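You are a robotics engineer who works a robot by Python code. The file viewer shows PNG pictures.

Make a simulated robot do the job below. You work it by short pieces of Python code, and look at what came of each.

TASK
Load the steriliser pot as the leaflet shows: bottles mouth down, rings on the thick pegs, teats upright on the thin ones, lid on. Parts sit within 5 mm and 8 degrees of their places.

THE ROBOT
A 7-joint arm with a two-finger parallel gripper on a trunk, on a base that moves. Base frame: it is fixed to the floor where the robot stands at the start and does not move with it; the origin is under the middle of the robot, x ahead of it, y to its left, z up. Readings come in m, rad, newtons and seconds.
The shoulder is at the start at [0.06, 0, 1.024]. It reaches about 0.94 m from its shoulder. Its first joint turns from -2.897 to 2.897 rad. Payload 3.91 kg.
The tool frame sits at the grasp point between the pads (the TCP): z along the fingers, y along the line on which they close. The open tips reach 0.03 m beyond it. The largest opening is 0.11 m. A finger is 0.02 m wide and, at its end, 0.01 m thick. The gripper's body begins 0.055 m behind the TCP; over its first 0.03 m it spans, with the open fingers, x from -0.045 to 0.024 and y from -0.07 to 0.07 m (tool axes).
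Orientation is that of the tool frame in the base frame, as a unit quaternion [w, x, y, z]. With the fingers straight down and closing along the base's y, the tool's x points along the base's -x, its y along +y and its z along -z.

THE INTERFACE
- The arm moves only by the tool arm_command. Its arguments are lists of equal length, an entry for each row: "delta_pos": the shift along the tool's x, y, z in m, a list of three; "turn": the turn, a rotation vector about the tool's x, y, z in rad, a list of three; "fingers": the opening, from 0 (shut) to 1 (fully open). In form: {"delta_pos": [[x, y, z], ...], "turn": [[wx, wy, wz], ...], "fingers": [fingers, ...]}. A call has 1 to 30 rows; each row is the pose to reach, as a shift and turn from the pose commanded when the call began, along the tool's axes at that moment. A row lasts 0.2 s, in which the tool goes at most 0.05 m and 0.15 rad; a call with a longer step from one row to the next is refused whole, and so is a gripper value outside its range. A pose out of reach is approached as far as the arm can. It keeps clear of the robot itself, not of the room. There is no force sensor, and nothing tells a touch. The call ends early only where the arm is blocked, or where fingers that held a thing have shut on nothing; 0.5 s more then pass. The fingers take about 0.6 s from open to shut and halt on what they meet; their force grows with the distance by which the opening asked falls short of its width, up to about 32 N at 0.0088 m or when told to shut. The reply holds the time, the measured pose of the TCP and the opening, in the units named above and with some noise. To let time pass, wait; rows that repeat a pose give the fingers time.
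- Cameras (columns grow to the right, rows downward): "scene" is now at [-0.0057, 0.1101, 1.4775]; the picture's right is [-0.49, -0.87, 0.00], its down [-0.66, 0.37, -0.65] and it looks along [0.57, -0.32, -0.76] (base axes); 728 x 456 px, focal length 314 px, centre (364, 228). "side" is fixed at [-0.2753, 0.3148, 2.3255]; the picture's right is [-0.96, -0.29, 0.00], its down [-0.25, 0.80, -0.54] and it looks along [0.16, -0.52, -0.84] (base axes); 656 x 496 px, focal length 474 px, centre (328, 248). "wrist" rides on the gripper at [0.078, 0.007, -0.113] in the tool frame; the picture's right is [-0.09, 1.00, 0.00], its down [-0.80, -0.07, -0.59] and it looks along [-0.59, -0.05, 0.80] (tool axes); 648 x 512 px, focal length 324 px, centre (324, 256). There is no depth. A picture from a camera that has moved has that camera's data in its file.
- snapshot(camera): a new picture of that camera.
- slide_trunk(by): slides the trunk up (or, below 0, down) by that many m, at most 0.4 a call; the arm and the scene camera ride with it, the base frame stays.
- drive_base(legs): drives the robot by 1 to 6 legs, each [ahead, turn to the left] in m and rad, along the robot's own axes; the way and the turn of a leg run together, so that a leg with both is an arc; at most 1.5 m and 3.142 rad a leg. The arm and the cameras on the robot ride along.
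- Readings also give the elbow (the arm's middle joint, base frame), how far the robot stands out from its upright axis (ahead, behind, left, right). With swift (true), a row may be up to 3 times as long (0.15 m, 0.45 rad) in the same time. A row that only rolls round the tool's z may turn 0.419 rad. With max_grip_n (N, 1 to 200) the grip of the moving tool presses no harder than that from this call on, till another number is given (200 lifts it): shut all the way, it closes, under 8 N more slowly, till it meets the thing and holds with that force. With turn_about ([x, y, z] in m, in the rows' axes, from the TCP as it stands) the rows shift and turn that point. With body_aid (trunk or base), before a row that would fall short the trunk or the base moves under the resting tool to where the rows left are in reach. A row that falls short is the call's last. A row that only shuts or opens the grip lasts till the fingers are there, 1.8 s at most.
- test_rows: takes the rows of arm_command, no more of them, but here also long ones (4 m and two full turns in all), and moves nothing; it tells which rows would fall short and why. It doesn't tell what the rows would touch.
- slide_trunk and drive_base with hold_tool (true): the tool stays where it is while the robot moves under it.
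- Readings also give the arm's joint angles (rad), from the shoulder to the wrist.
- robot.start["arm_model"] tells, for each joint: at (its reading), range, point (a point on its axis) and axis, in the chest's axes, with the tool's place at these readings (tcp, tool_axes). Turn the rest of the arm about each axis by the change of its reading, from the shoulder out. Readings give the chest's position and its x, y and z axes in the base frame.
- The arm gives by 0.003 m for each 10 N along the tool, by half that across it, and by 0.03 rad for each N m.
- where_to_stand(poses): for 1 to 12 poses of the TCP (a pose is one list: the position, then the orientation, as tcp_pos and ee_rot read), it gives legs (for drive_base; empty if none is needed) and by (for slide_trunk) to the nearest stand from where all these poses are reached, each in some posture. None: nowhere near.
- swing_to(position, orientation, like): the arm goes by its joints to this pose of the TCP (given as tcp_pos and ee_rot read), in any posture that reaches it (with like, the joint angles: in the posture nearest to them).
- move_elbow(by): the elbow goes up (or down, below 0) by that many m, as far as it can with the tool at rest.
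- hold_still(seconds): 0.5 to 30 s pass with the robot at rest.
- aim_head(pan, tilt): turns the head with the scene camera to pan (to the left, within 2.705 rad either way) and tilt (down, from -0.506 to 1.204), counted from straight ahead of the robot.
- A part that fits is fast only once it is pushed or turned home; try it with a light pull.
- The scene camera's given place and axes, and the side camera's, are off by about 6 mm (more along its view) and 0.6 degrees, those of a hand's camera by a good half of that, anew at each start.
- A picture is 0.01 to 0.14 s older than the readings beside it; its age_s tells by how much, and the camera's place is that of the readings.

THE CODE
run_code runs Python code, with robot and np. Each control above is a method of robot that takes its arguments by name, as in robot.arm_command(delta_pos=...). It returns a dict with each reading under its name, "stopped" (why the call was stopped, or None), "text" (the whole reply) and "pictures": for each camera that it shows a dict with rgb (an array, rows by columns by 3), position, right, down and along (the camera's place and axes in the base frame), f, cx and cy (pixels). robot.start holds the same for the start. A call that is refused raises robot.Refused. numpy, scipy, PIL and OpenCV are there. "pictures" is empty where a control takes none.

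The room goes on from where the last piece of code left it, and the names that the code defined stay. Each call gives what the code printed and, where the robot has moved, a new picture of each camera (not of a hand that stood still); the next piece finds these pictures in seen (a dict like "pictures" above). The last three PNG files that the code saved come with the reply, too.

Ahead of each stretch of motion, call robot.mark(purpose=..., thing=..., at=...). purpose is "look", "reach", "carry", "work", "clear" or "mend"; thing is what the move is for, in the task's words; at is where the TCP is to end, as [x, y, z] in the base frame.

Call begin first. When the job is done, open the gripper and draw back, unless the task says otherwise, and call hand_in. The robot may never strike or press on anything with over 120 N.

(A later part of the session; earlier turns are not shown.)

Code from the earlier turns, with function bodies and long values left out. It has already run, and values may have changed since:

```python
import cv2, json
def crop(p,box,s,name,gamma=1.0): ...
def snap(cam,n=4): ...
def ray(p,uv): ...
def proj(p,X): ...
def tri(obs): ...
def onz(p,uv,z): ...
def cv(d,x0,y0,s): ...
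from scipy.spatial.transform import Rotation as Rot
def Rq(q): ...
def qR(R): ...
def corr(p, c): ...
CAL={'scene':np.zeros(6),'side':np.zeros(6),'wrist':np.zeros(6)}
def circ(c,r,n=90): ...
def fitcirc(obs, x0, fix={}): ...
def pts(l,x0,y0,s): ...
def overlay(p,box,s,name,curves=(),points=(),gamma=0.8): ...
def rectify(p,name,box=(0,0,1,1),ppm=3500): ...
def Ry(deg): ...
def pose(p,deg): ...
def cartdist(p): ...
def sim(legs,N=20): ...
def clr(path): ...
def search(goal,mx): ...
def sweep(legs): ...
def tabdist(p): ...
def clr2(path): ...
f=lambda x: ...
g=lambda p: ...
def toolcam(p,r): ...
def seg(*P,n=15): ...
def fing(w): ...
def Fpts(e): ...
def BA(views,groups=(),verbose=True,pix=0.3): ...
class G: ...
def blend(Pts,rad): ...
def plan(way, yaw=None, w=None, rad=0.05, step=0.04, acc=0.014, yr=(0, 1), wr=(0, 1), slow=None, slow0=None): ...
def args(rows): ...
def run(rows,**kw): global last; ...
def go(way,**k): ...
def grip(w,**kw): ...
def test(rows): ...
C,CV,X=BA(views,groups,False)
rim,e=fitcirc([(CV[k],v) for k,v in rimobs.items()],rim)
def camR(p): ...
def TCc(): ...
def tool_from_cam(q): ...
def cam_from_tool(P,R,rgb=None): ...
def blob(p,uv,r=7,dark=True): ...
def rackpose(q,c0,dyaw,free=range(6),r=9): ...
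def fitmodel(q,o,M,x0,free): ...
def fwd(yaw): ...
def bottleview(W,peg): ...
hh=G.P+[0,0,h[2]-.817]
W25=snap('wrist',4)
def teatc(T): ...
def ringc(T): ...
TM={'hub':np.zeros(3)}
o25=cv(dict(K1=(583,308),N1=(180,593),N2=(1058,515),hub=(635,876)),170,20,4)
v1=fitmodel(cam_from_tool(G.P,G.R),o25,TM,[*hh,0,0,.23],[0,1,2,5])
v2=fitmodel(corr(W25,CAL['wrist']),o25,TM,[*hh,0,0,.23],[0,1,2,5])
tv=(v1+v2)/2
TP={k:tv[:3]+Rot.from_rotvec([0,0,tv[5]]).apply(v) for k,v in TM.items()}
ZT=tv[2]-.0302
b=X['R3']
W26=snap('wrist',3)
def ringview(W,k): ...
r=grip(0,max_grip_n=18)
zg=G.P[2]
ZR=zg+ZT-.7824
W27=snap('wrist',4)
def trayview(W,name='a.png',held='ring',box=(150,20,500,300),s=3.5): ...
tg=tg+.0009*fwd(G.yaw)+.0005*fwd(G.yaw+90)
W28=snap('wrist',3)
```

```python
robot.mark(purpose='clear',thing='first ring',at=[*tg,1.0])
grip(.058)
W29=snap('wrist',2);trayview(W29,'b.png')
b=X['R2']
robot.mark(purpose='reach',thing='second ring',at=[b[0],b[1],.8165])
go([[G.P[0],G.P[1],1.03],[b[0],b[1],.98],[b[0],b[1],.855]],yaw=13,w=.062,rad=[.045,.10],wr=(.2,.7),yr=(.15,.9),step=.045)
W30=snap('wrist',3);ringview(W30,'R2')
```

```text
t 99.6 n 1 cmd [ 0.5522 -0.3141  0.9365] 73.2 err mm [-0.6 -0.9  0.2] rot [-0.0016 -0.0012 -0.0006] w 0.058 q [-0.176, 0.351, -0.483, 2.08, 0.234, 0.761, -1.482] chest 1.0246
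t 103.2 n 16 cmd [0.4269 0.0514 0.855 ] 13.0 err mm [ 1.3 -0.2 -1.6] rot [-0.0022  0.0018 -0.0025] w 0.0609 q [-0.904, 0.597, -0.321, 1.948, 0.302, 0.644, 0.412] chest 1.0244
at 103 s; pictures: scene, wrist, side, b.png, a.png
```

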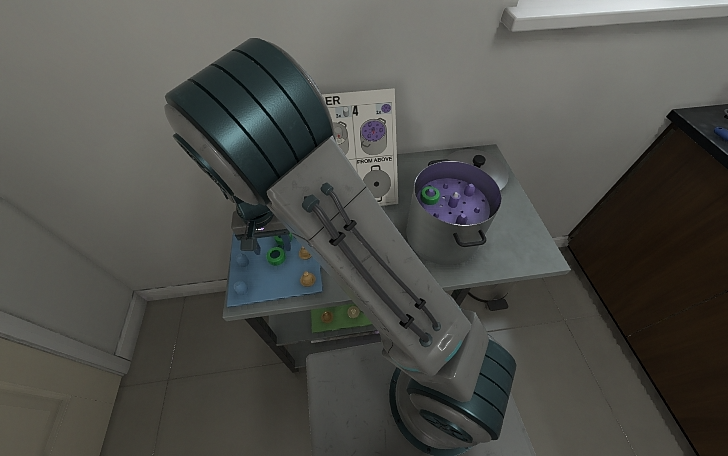

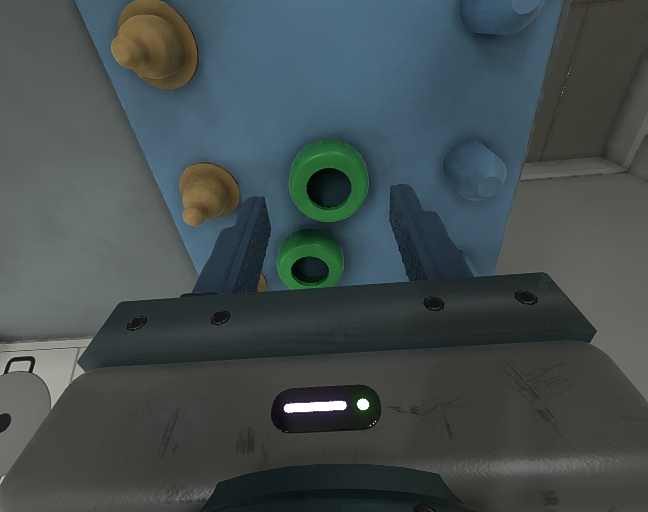

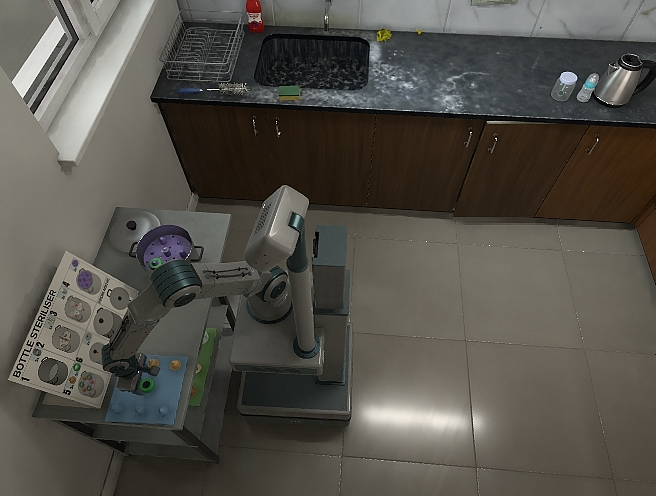

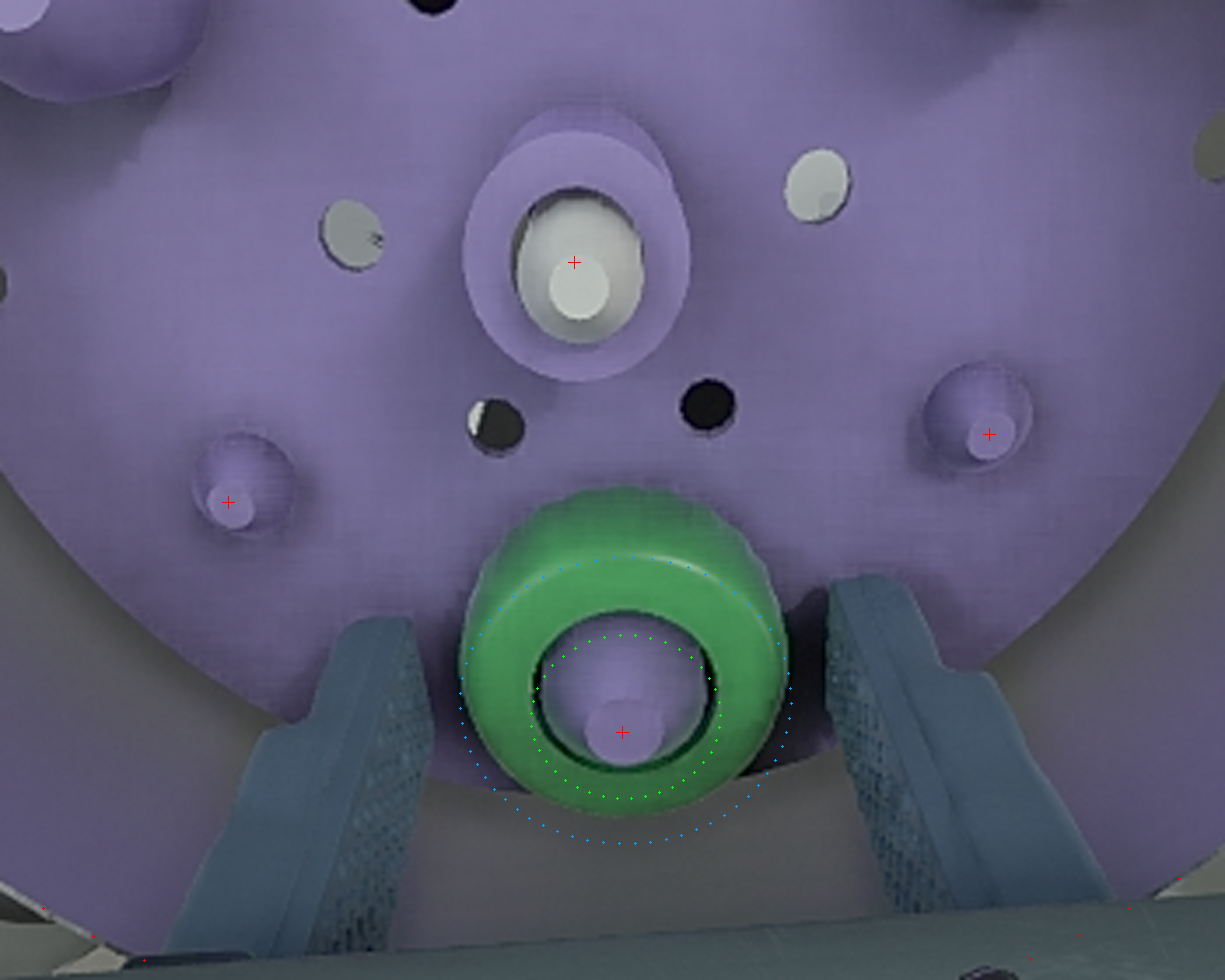

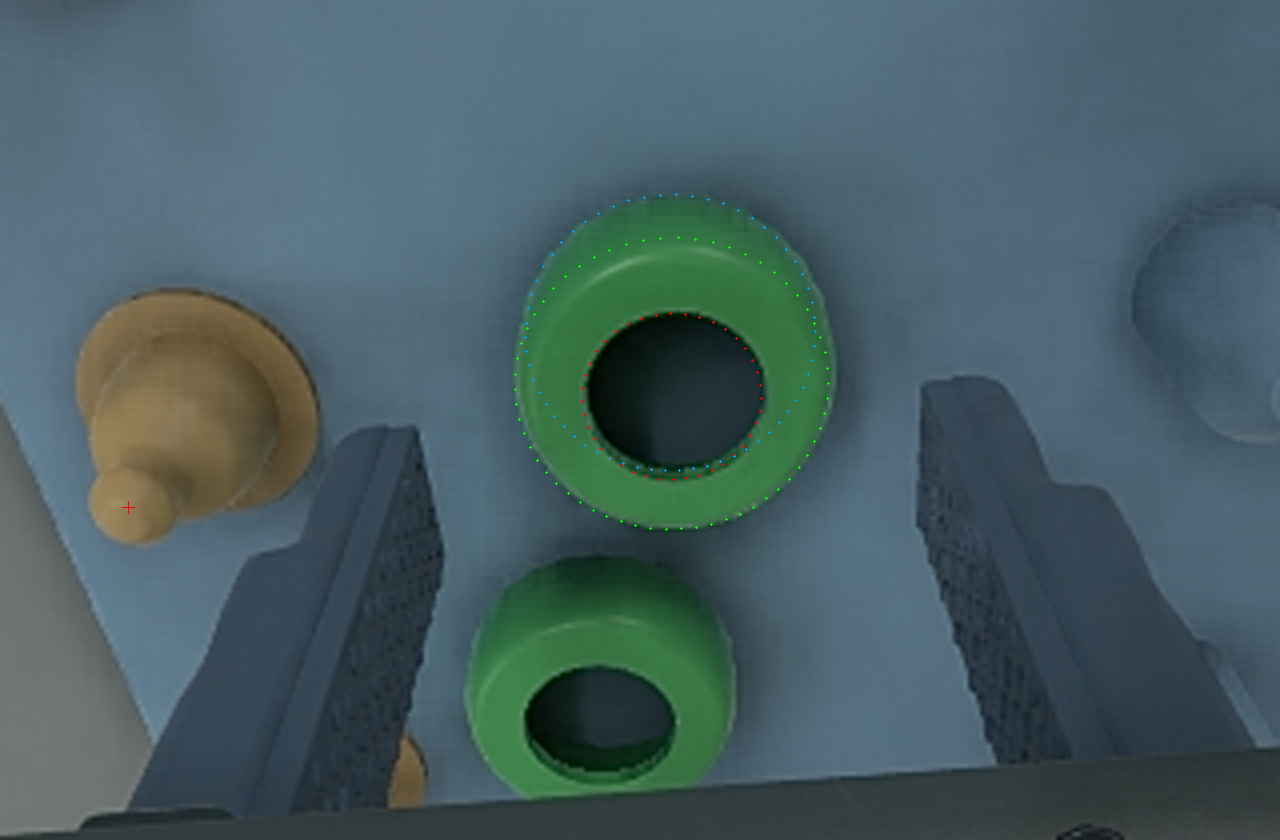

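```python
def holec(W):
    im=W['rgb'].astype(np.float32);m=((im[...,1]>1.35*im[...,0])&(im[...,1]>1.25*im[...,2])&(im[...,1]>55)).astype(np.uint8)
    # outer silhouette of the ring's top on the far side, and its sides
    n,lab=cv2.connectedComponents(1-m);k=lab[214,329];ys,xs=np.nonzero(lab==k)
    return np.array([(xs.min()+xs.max()+1)/2,ys.min()]),len(xs)
print(holec(W27))
ref=holec(W27)[0]
def ring_to_peg(name,peg,yaw,dy=0.):
    global tg,zg
    go([[*(b[:2]+dy*fwd(G.yaw+90)-.0004*fwd(G.yaw)),.8165]],step=.018)
    r=grip(0);assert .040<r['width']<.047
    zg=G.P[2];Wg=snap('wrist',2);c,n=holec(Wg);print('hole',c,n)
    dx=(c[1]-ref[1])*.00055-.0005;assert abs(dx)<.003
    tg=TP[peg][:2]-dx*fwd(yaw)
    robot.mark(purpose='carry',thing=name,at=[*tg,ZR])
    go([[G.P[0],G.P[1],1.02],[*tg,1.05],[*tg,ZR-.0008]],yaw=yaw,rad=[.15,.055],step=.042,acc=.013,slow0=(.006,.008),slow=(.04,.008),yr=(.12,.8))
    W=snap('wrist',3);trayview(W);return W
W31=ring_to_peg('second ring','K1',13.2,.0004)
```

```text
(array([328.5, 199. ]), 1786)
t 104.3 n 4 cmd [0.4264 0.0517 0.8165] 13.0 err mm [1.4 0.  1.6] rot [-0.002  -0.0002 -0.0025] w 0.0609 q [-0.878, 0.67, -0.283, 1.951, 0.332, 0.565, 0.391] chest 1.0244
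t 105.7 n 1 cmd [0.4264 0.0517 0.8165] 13.0 err mm [1.2 0.3 1.6] rot [ 0.0005 -0.004  -0.0025] w 0.0448 q [-0.881, 0.668, -0.286, 1.953, 0.332, 0.562, 0.393] chest 1.0243
hole [328. 200.] 1906
t 110.9 n 24 cmd [ 0.4816 -0.3815  0.9349] 13.2 err mm [-0.4  0.3  0.3] rot [ 0.0005 -0.004  -0.006 ] w 0.0447 q [-0.346, 0.267, -0.857, 2.286, 0.318, 0.7, -0.717] chest 1.0246
at 111 s; pictures: scene, wrist, side, a.png
```

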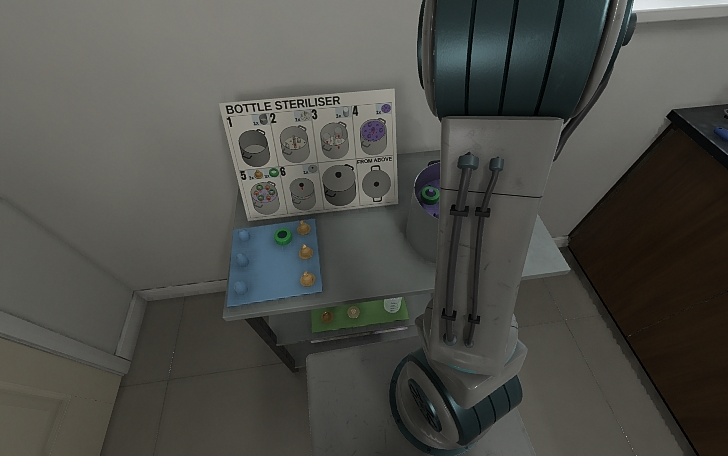

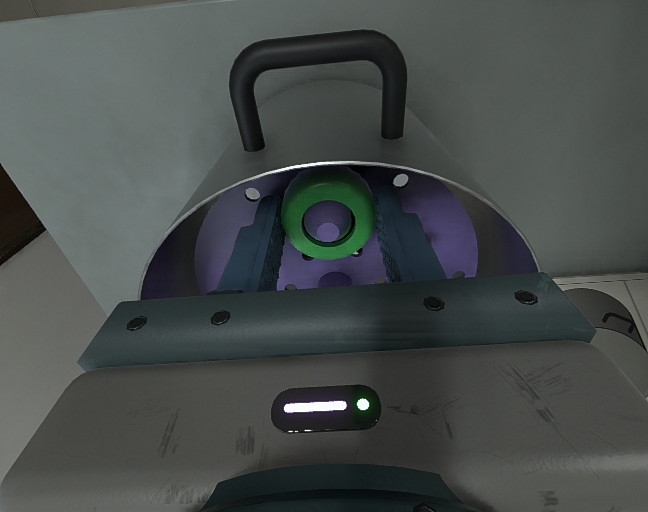

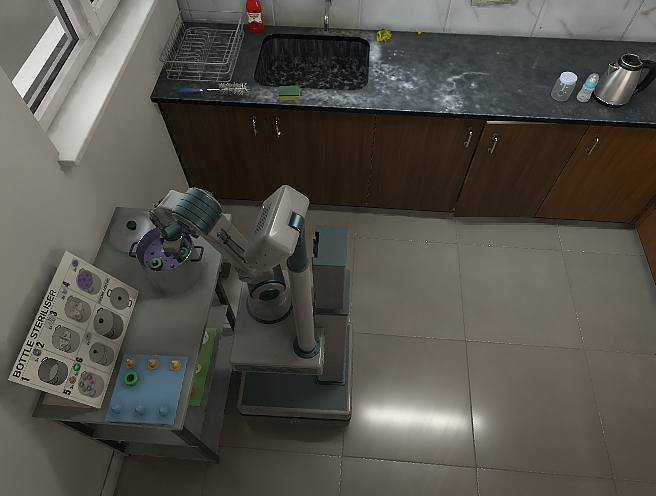

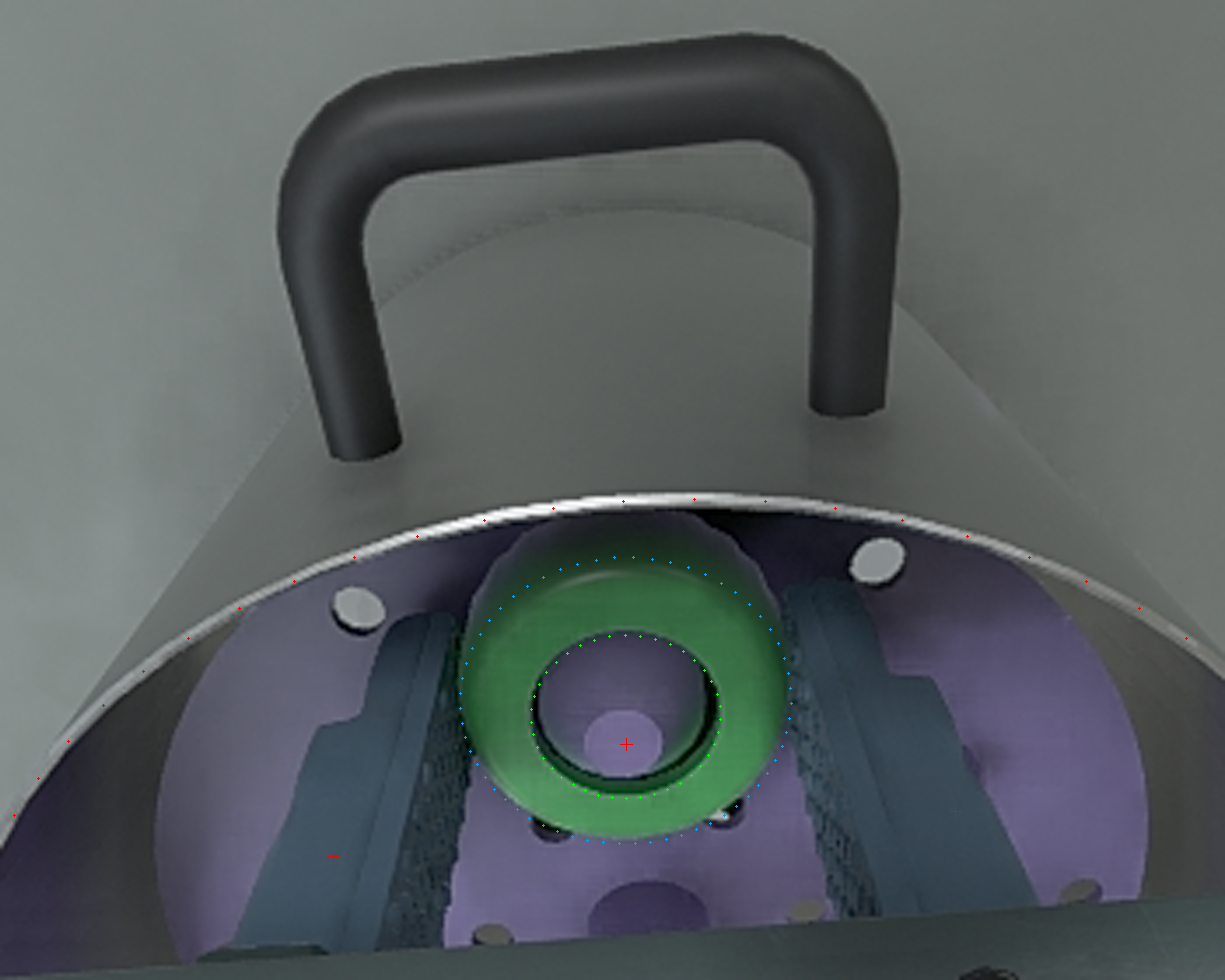

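```python
robot.mark(purpose='clear',thing='second ring',at=[*tg,1.0])
grip(.058)
W32=snap('wrist',2);trayview(W32,'b.png')
b=X['R1']
robot.mark(purpose='reach',thing='third ring',at=[b[0],b[1],.8165])
go([[G.P[0],G.P[1],1.03],[b[0],b[1],.99],[b[0],b[1],.855]],yaw=-22,rad=[.045,.10],yr=(.15,.85),step=.045)
W33=snap('wrist',3);ringview(W33,'R1')
```

```text
t 111.5 n 1 cmd [ 0.4816 -0.3815  0.9349] 13.2 err mm [-0.3  0.3  0.3] rot [ 0.0005 -0.004  -0.006 ] w 0.0577 q [-0.346, 0.267, -0.857, 2.286, 0.318, 0.7, -0.717] chest 1.0246
t 115.3 n 17 cmd [0.4866 0.0474 0.855 ] -22.0 err mm [ 0.4 -0.8  0.1] rot [-0.0032  0.0047  0.0017] w 0.0577 q [-0.934, 0.702, -0.506, 1.812, 0.473, 0.756, 0.805] chest 1.0245
at 115 s; pictures: scene, wrist, side, b.png, a.png
```

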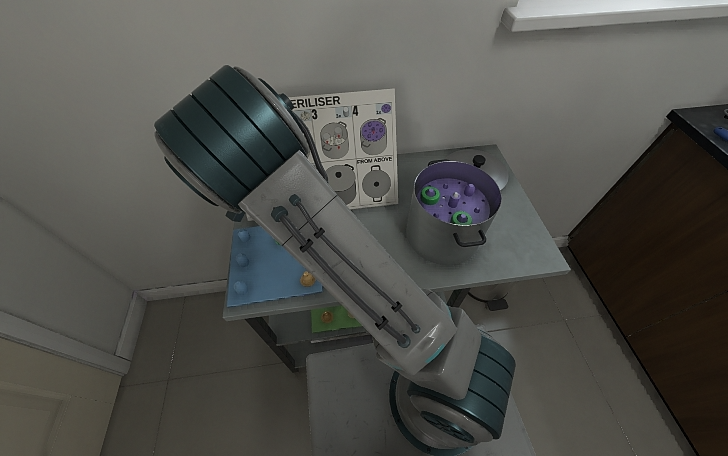

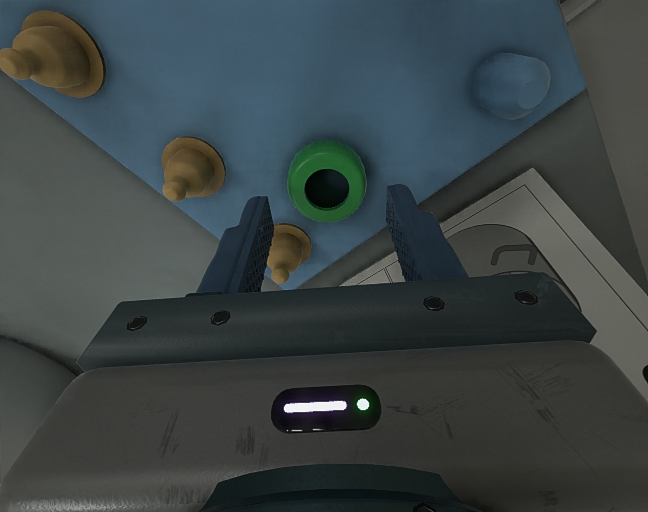

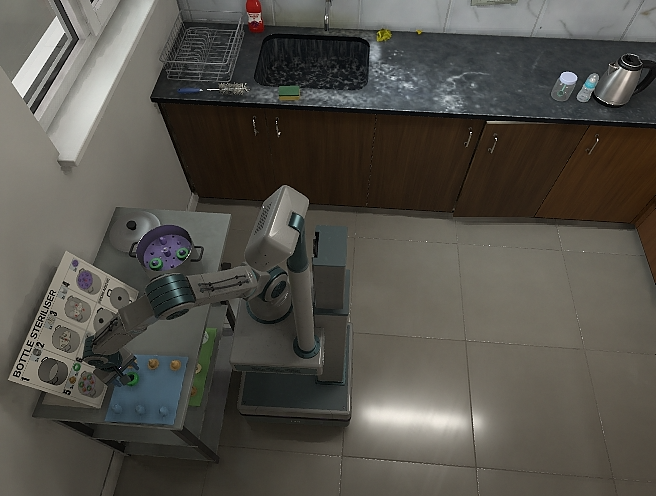

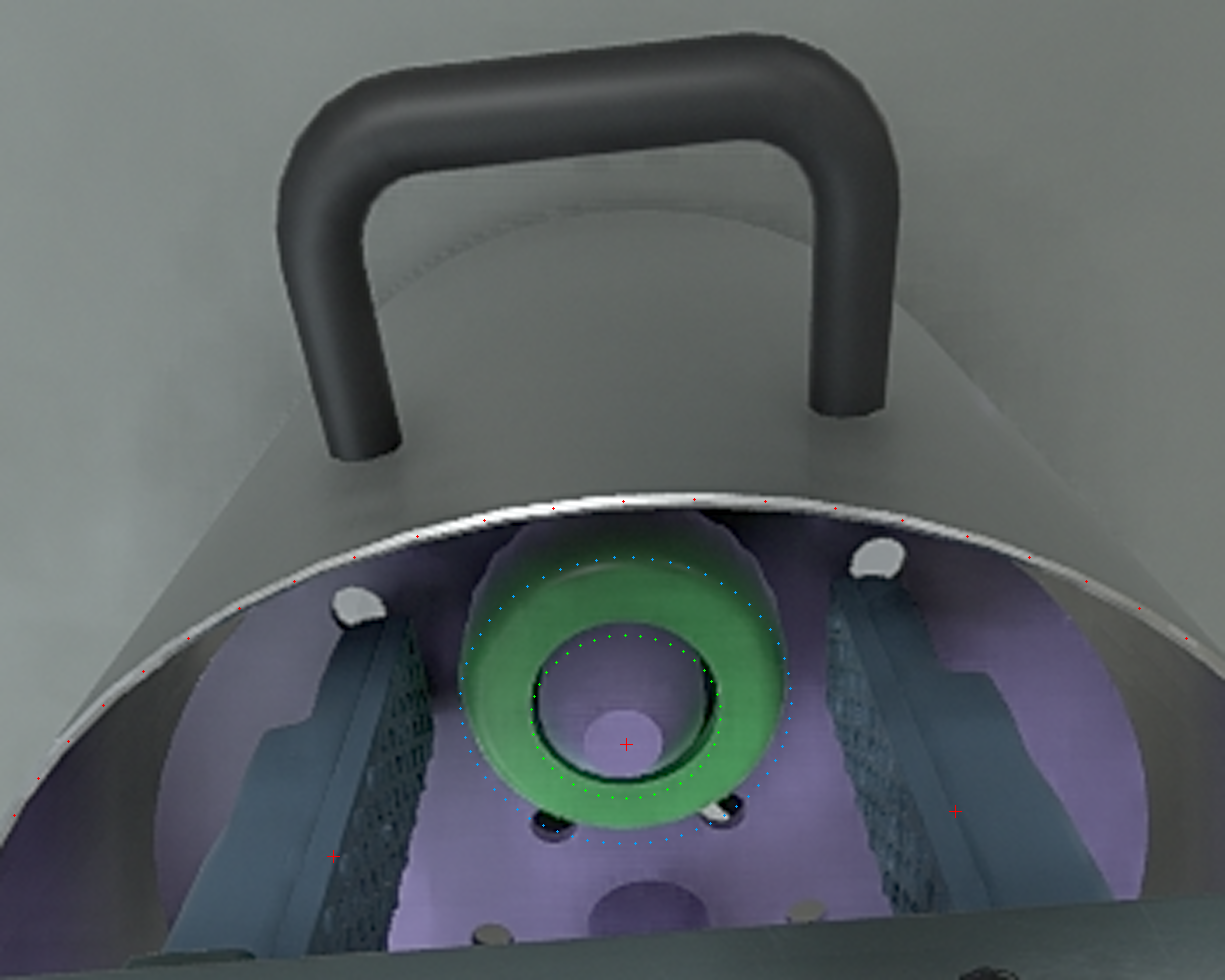

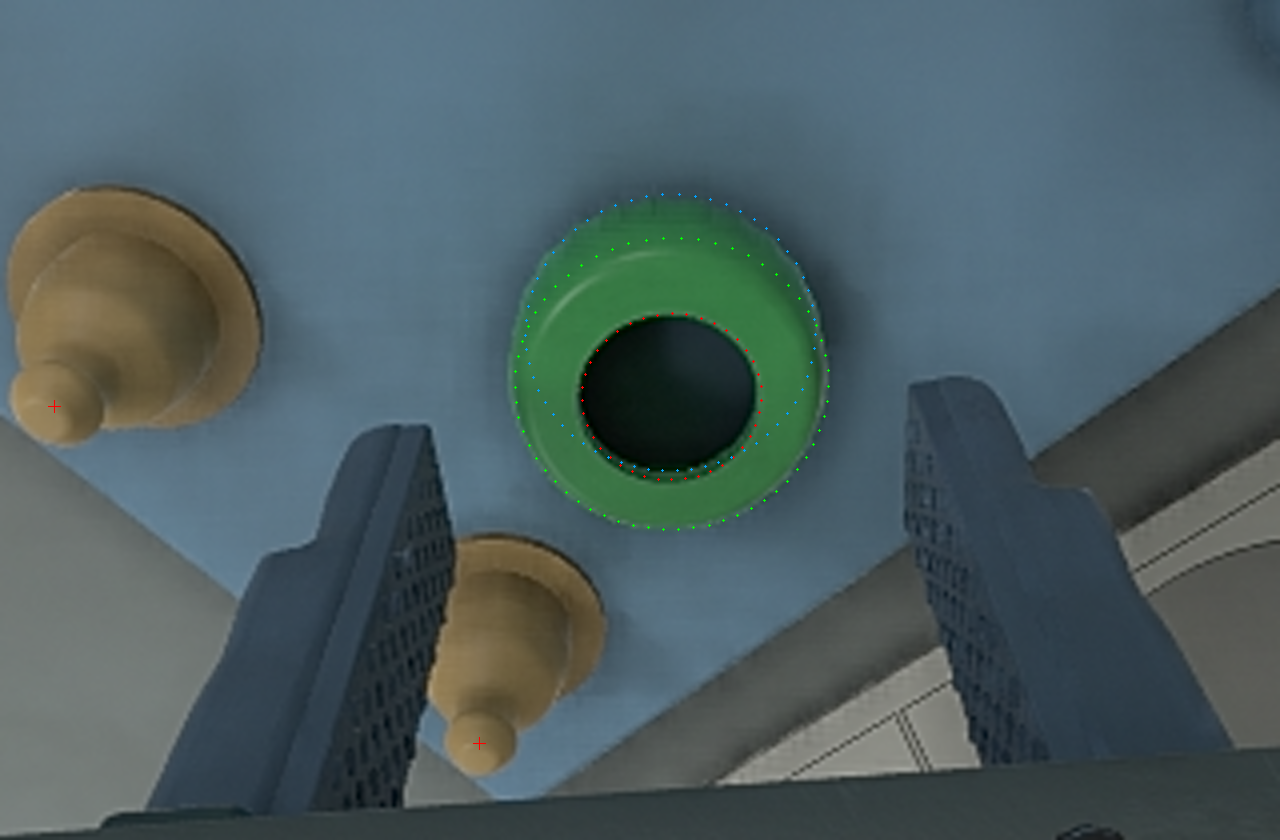

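```python
ZR-=.0007
def holec(W):
    im=W['rgb'].astype(np.float32);m=((im[...,1]>1.35*im[...,0])&(im[...,1]>1.25*im[...,2])&(im[...,1]>.6*im[190:195,322:334,1].mean())).astype(np.uint8)
    n,lab=cv2.connectedComponents(1-m);k=lab[214,329];ys,xs=np.nonzero(lab==k)
    return np.array([(xs.min()+xs.max()+1)/2,ys.min()]),len(xs)
W34=ring_to_peg('third ring','K2',-46.8,-.0005)
```

```text
t 116.3 n 4 cmd [0.486  0.0471 0.8165] -22.0 err mm [0.5 0.  1.4] rot [-0.002   0.0004 -0.0002] w 0.0573 q [-0.899, 0.766, -0.461, 1.817, 0.511, 0.681, 0.775] chest 1.0246
t 117.3 n 1 cmd [0.486  0.0471 0.8165] -22.0 err mm [ 0.1 -0.2  1.4] rot [-0.0008 -0.0039 -0.0006] w 0.0436 q [-0.901, 0.764, -0.461, 1.82, 0.511, 0.677, 0.775] chest 1.0245
hole [329. 200.] 1963
t 122.5 n 24 cmd [ 0.5745 -0.4095  0.9342] -46.8 err mm [0.4 0.  0.4] rot [-0.0018  0.0008 -0.0022] w 0.0436 q [-0.202, 0.513, -0.82, 1.974, 0.49, 0.862, 0.183] chest 1.0242
at 123 s; pictures: scene, wrist, side, a.png
```

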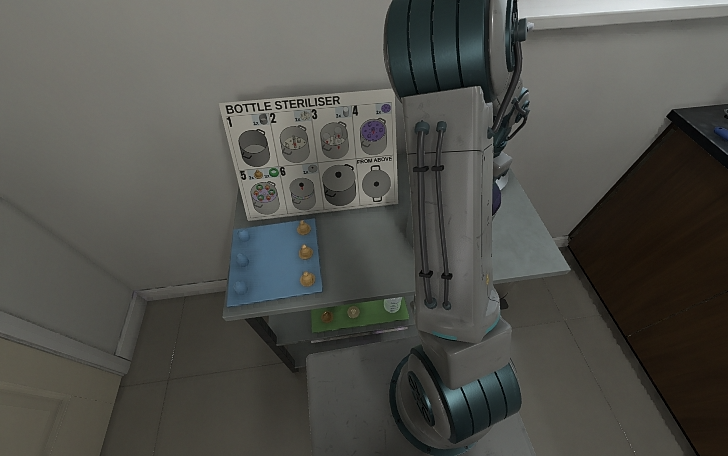

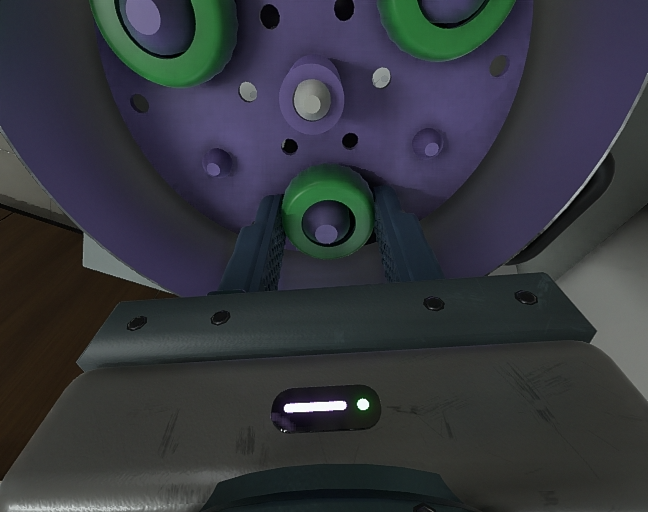

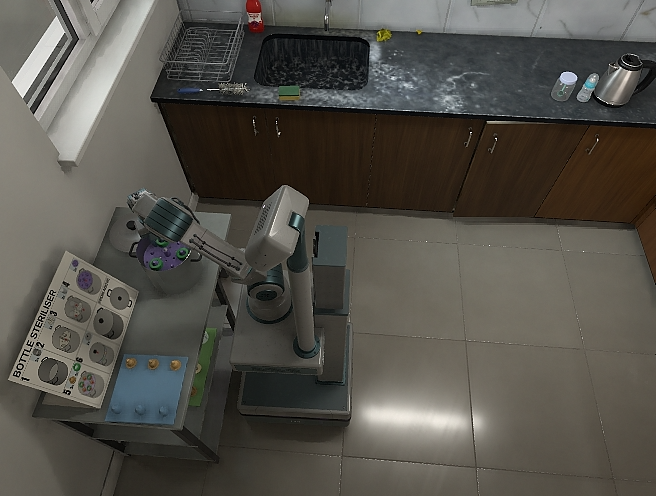

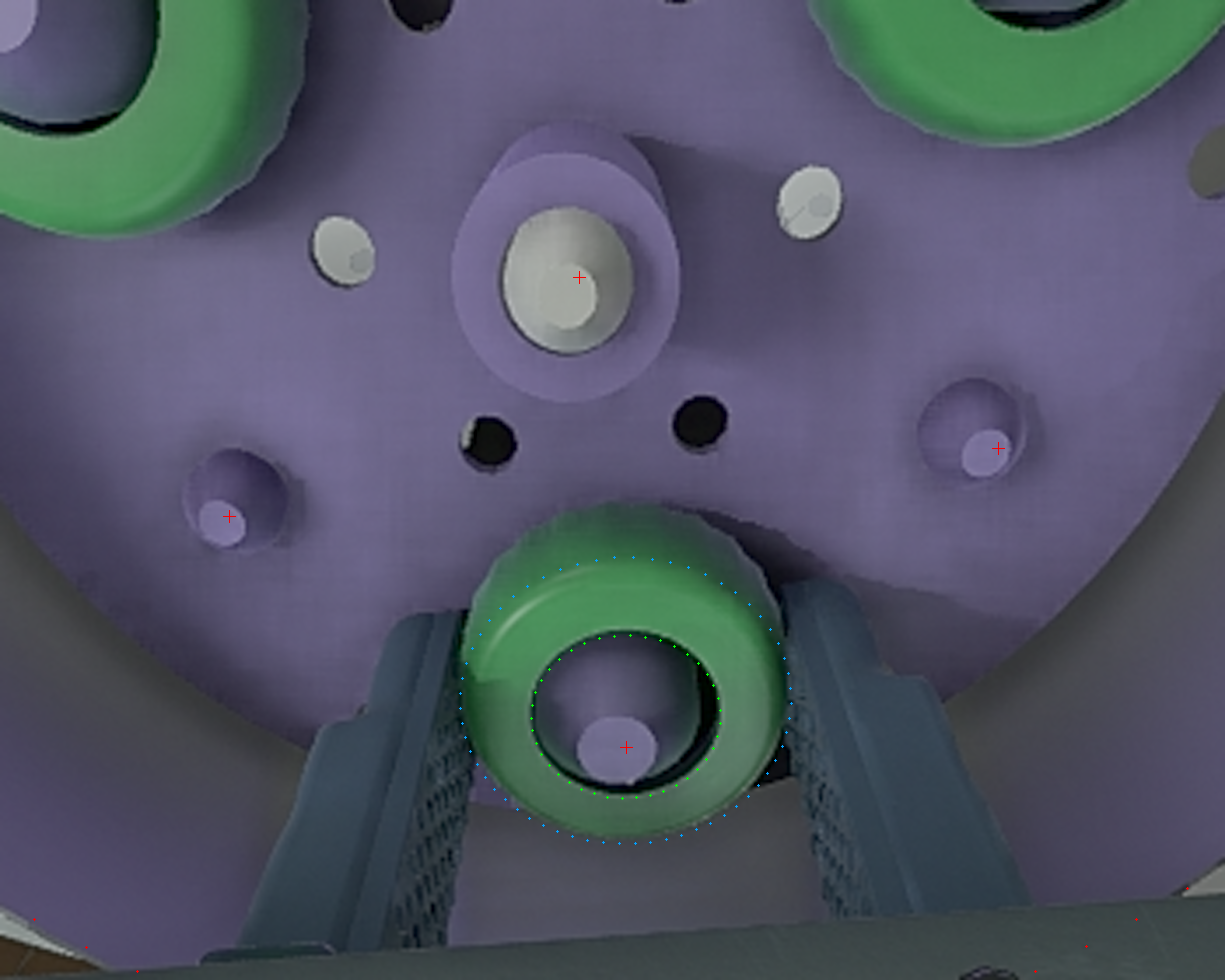

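```python
T=TCc()
for uv in pts([(814,143),(720,150),(670,190),(600,285),(575,345),(475,372),(330,565),(140,820)],100,180,7):
    o,d=ray(T,uv);P_=o+d*(.0097-o[0])/d[0];print('thick %.1f from tip %.1f'%((-P_[1]-.055)*1e3,(.03-P_[2])*1e3))
prof=[(0,.018),(.002,.018),(.002,.0125),(.010,.0125),(.016,.012),(.021,.010),(.025,.006),(.029,.0045),(.0345,.0058),(.039,.003)]
q=corr(W33,CAL['wrist'])
crop(W33,(0,0,120,110),10,'a.png',.6)
overlay(q,(0,0,120,110),10,'b.png',[circ([*X['T3'][:2],.7824+z],r_,70) for z,r_ in prof],gamma=.6)
```

```text
thick -0.1 from tip 0.0
thick 6.7 from tip -0.1
thick 8.5 from tip 5.6
thick 9.0 from tip 18.4
thick 7.9 from tip 25.8
thick 13.4 from tip 28.2
thick 13.7 from tip 47.5
thick 14.0 from tip 67.3
at 123 s; pictures: a.png, b.png
```

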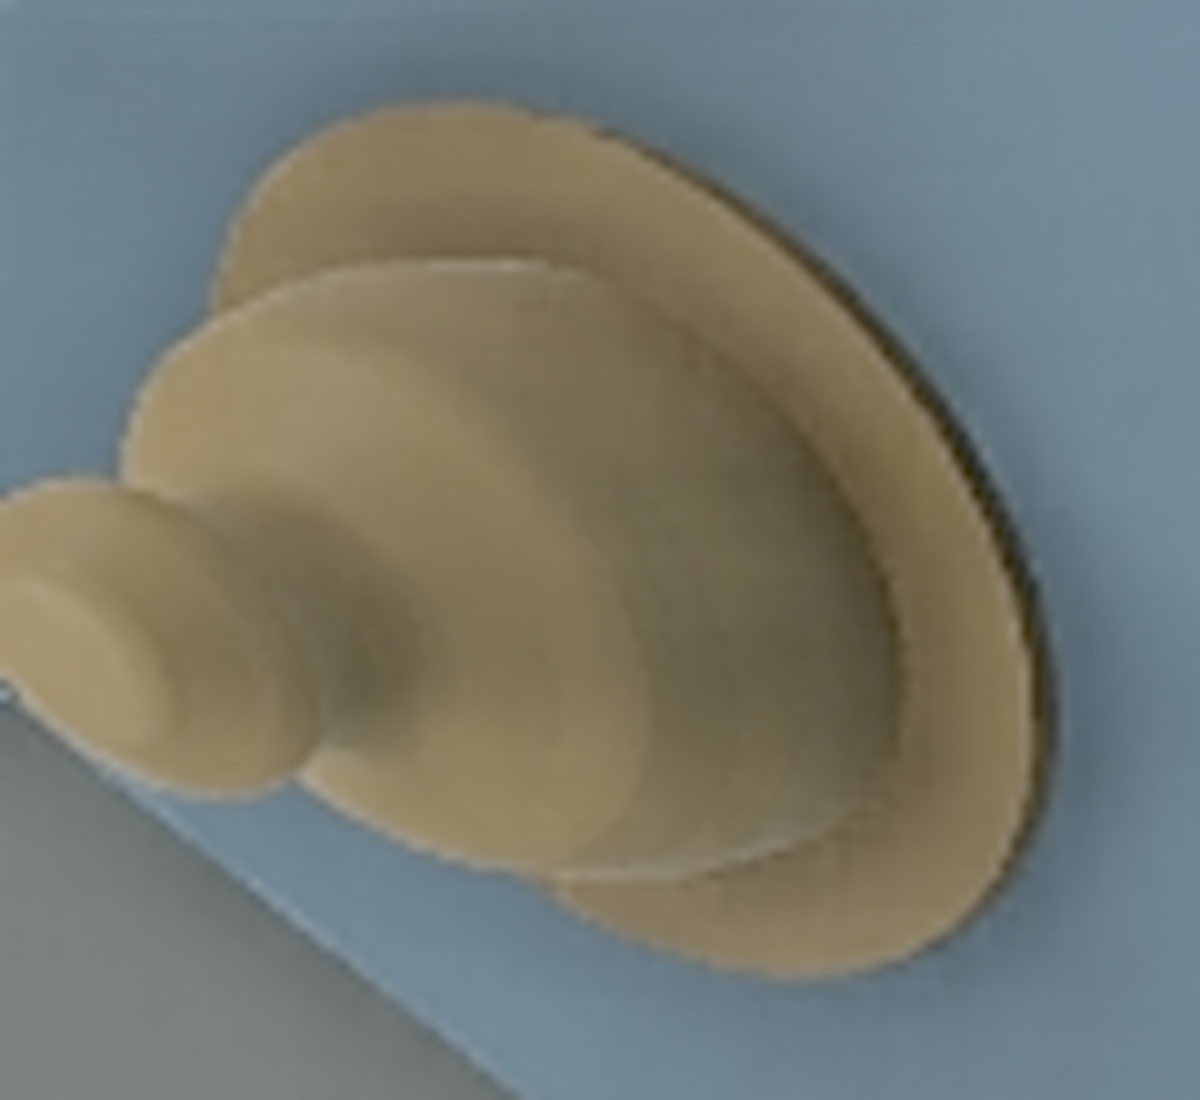

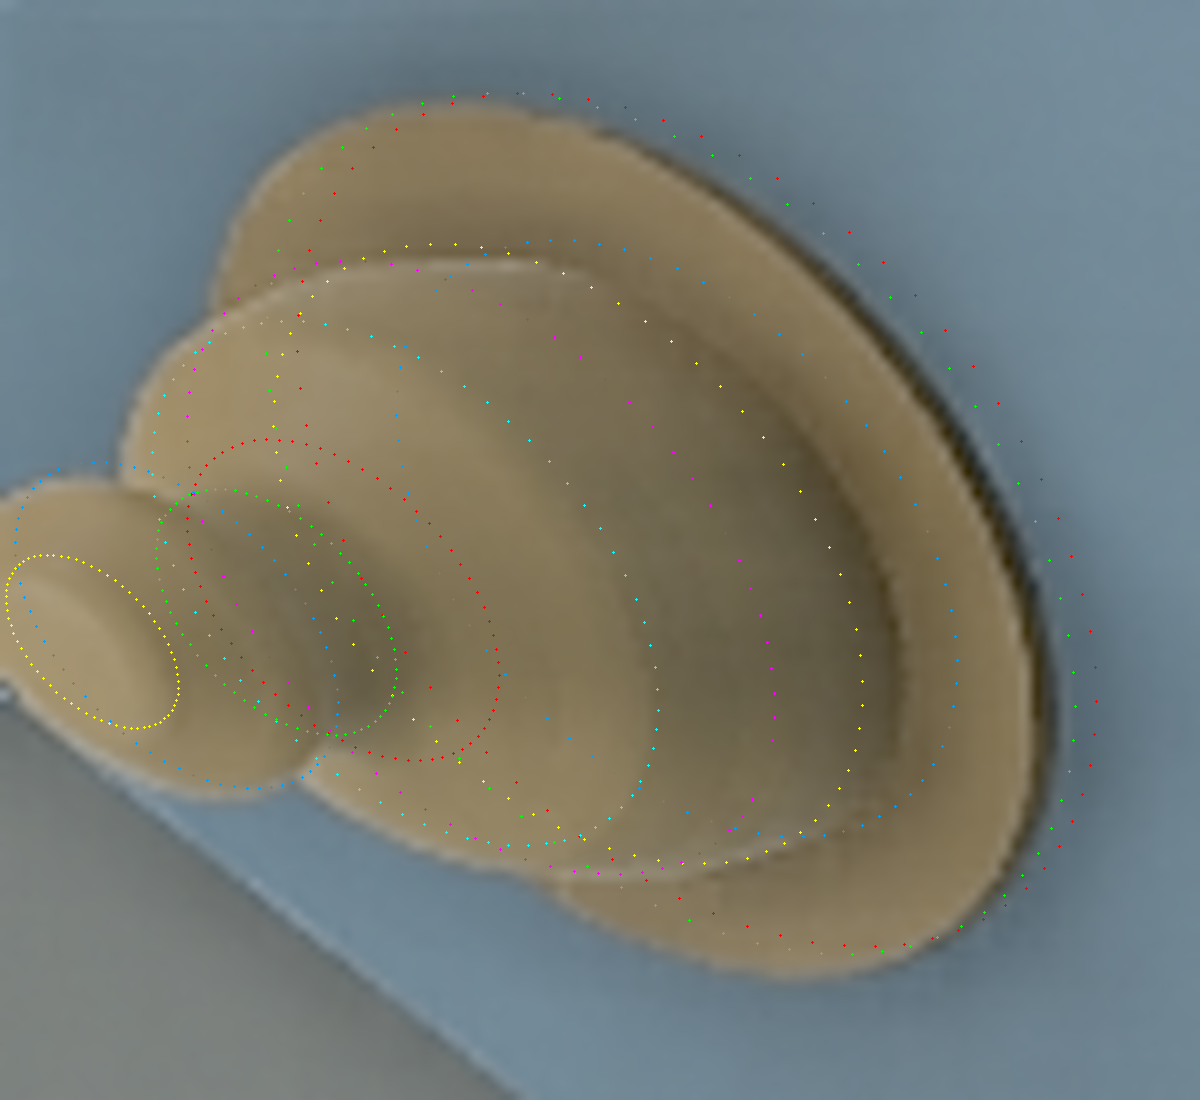

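```python
robot.mark(purpose='clear',thing='third ring',at=[*tg,1.0])
grip(.058)
W35=snap('wrist',2);trayview(W35,'b.png')
b=X['T3']
robot.mark(purpose='reach',thing='first teat',at=[b[0],b[1],.8165])
go([[G.P[0],G.P[1],1.035],[b[0],b[1],.995],[b[0],b[1],.868]],yaw=-15,w=.042,rad=[.045,.09],wr=(.2,.7),yr=(.15,.85),step=.045)
W36=snap('wrist',3)
def teatview(W,k,name='a.png'):
    q=cam_from_tool(G.P,G.R,W['rgb']);T=X[k]
    overlay(q,(260,110,400,270),7,name,[circ([*T[:2],z],r_,50) for z,r_ in((.7845,.018),(.7845,.0125),(.8175,.0058))])
teatview(W36,'T3')
```

```text
t 123.1 n 1 cmd [ 0.5745 -0.4095  0.9342] -46.8 err mm [0.4 0.2 0.3] rot [-0.0018  0.0008 -0.0022] w 0.0575 q [-0.204, 0.513, -0.82, 1.974, 0.49, 0.862, 0.183] chest 1.0242
t 127.0 n 17 cmd [ 0.3722 -0.038   0.868 ] -15.0 err mm [-0.8 -0.8 -0.4] rot [ 0.0042  0.0015 -0.005 ] w 0.0428 q [-1.012, 0.401, -0.45, 2.288, 0.358, 0.515, 0.789] chest 1.0237
at 127 s; pictures: scene, wrist, side, b.png, a.png
```

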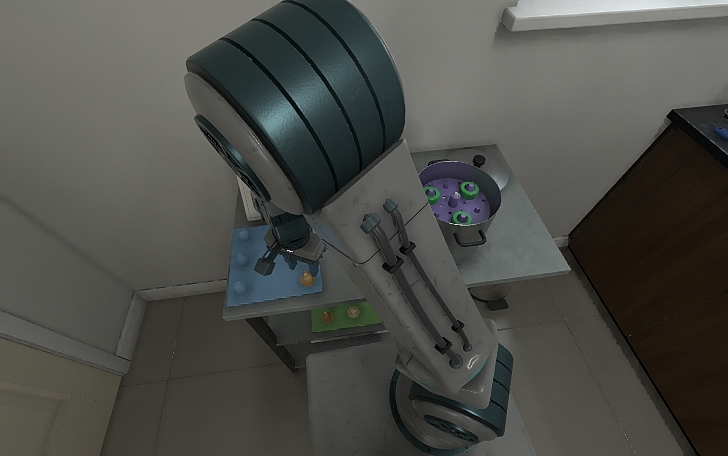

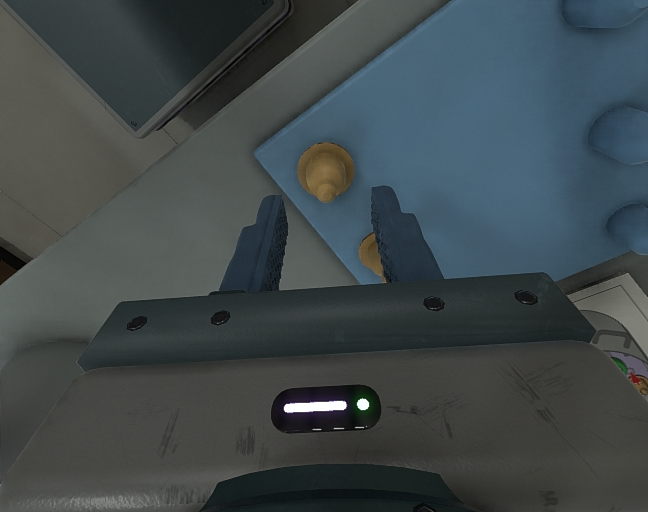

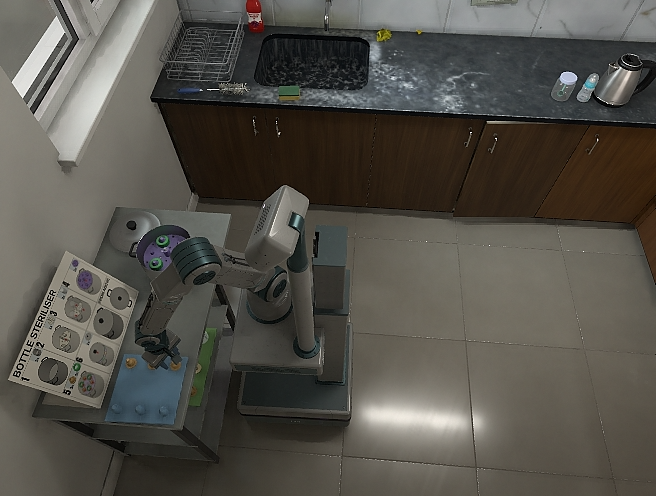

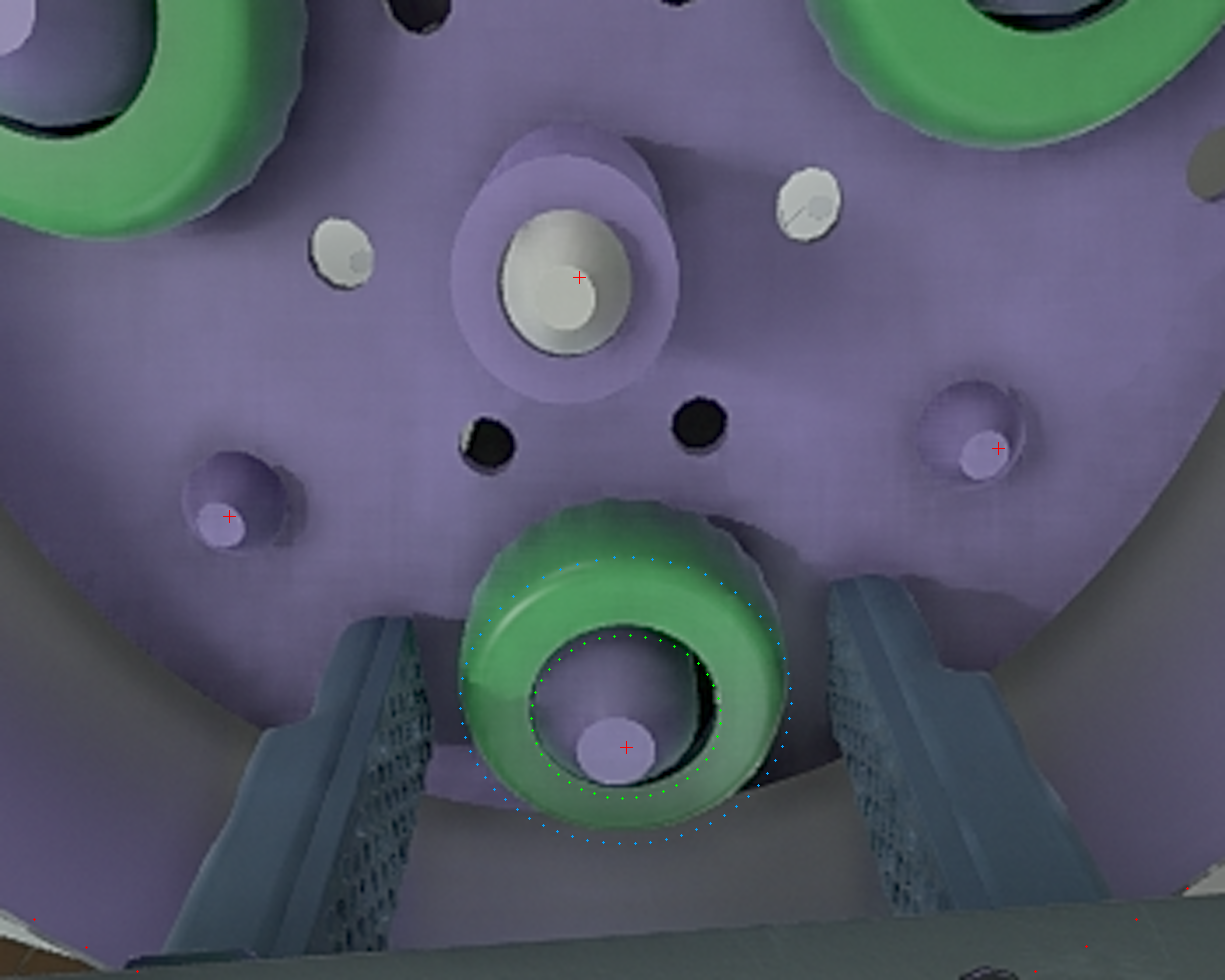

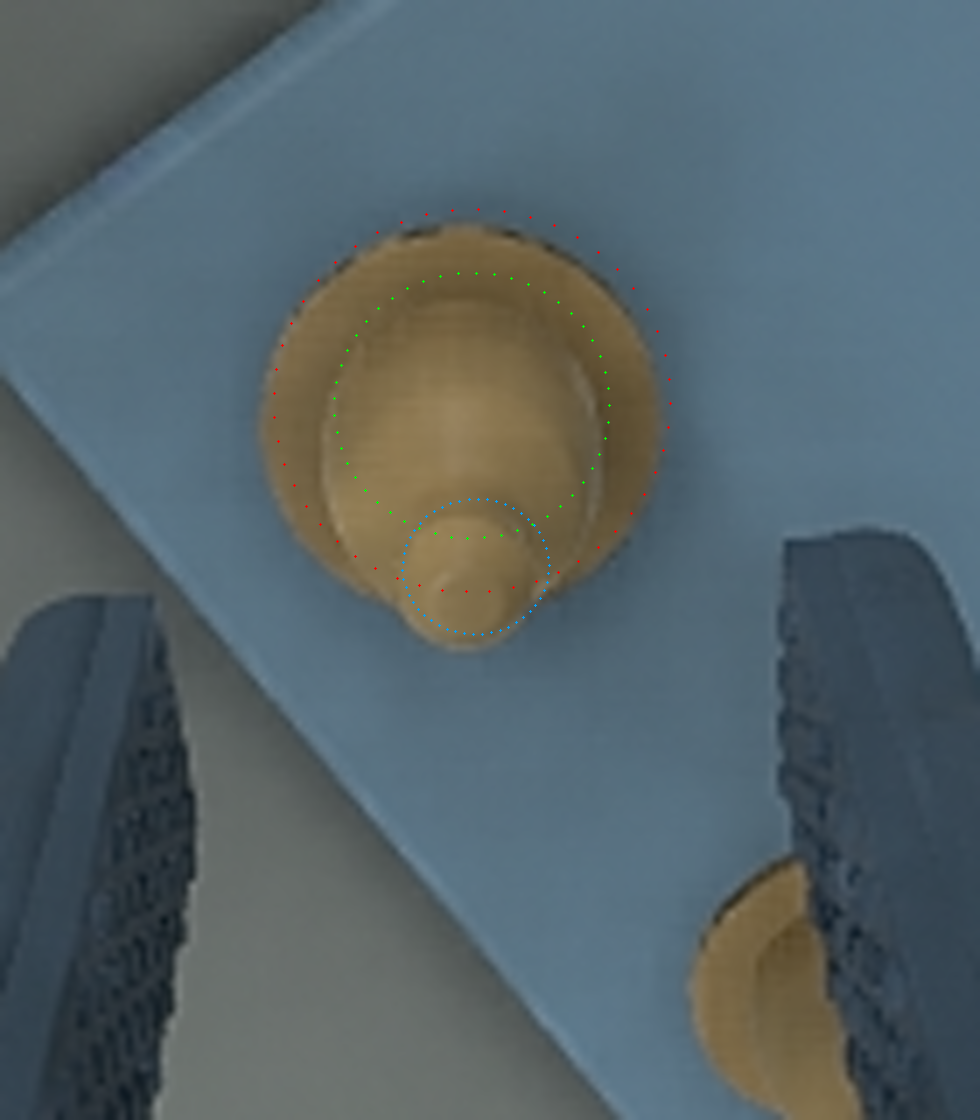

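```python
go([[*(b[:2]+.0009*fwd(G.yaw)-.0007*fwd(G.yaw+90)),.8175]],step=.018)
r=grip(0,max_grip_n=9)
zg=G.P[2]
W37=snap('wrist',3)
def heldteat(W,name='a.png'):
    q=cam_from_tool(G.P,G.R,W['rgb'])
    overlay(q,(260,130,400,290),7,name,[circ(G.P+[0,0,z-zg],r_,50) for z,r_ in((.7855,.018),(.7855,.0125),(.8175,.0058))])
heldteat(W37)
```

```text
t 128.1 n 4 cmd [ 0.3729 -0.0389  0.8175] -15.0 err mm [ 0.4 -0.8 -0.1] rot [ 0.0042  0.0015 -0.005 ] w 0.0427 q [-0.908, 0.522, -0.335, 2.3, 0.464, 0.379, 0.689] chest 1.0238
t 128.9 n 1 cmd [ 0.3729 -0.0389  0.8175] -15.0 err mm [-0.1  1.3  1.2] rot [ 0.002  -0.0003 -0.005 ] w 0.0352 q [-0.913, 0.522, -0.339, 2.299, 0.461, 0.382, 0.695] chest 1.0237
at 129 s; pictures: scene, wrist, side, a.png
```

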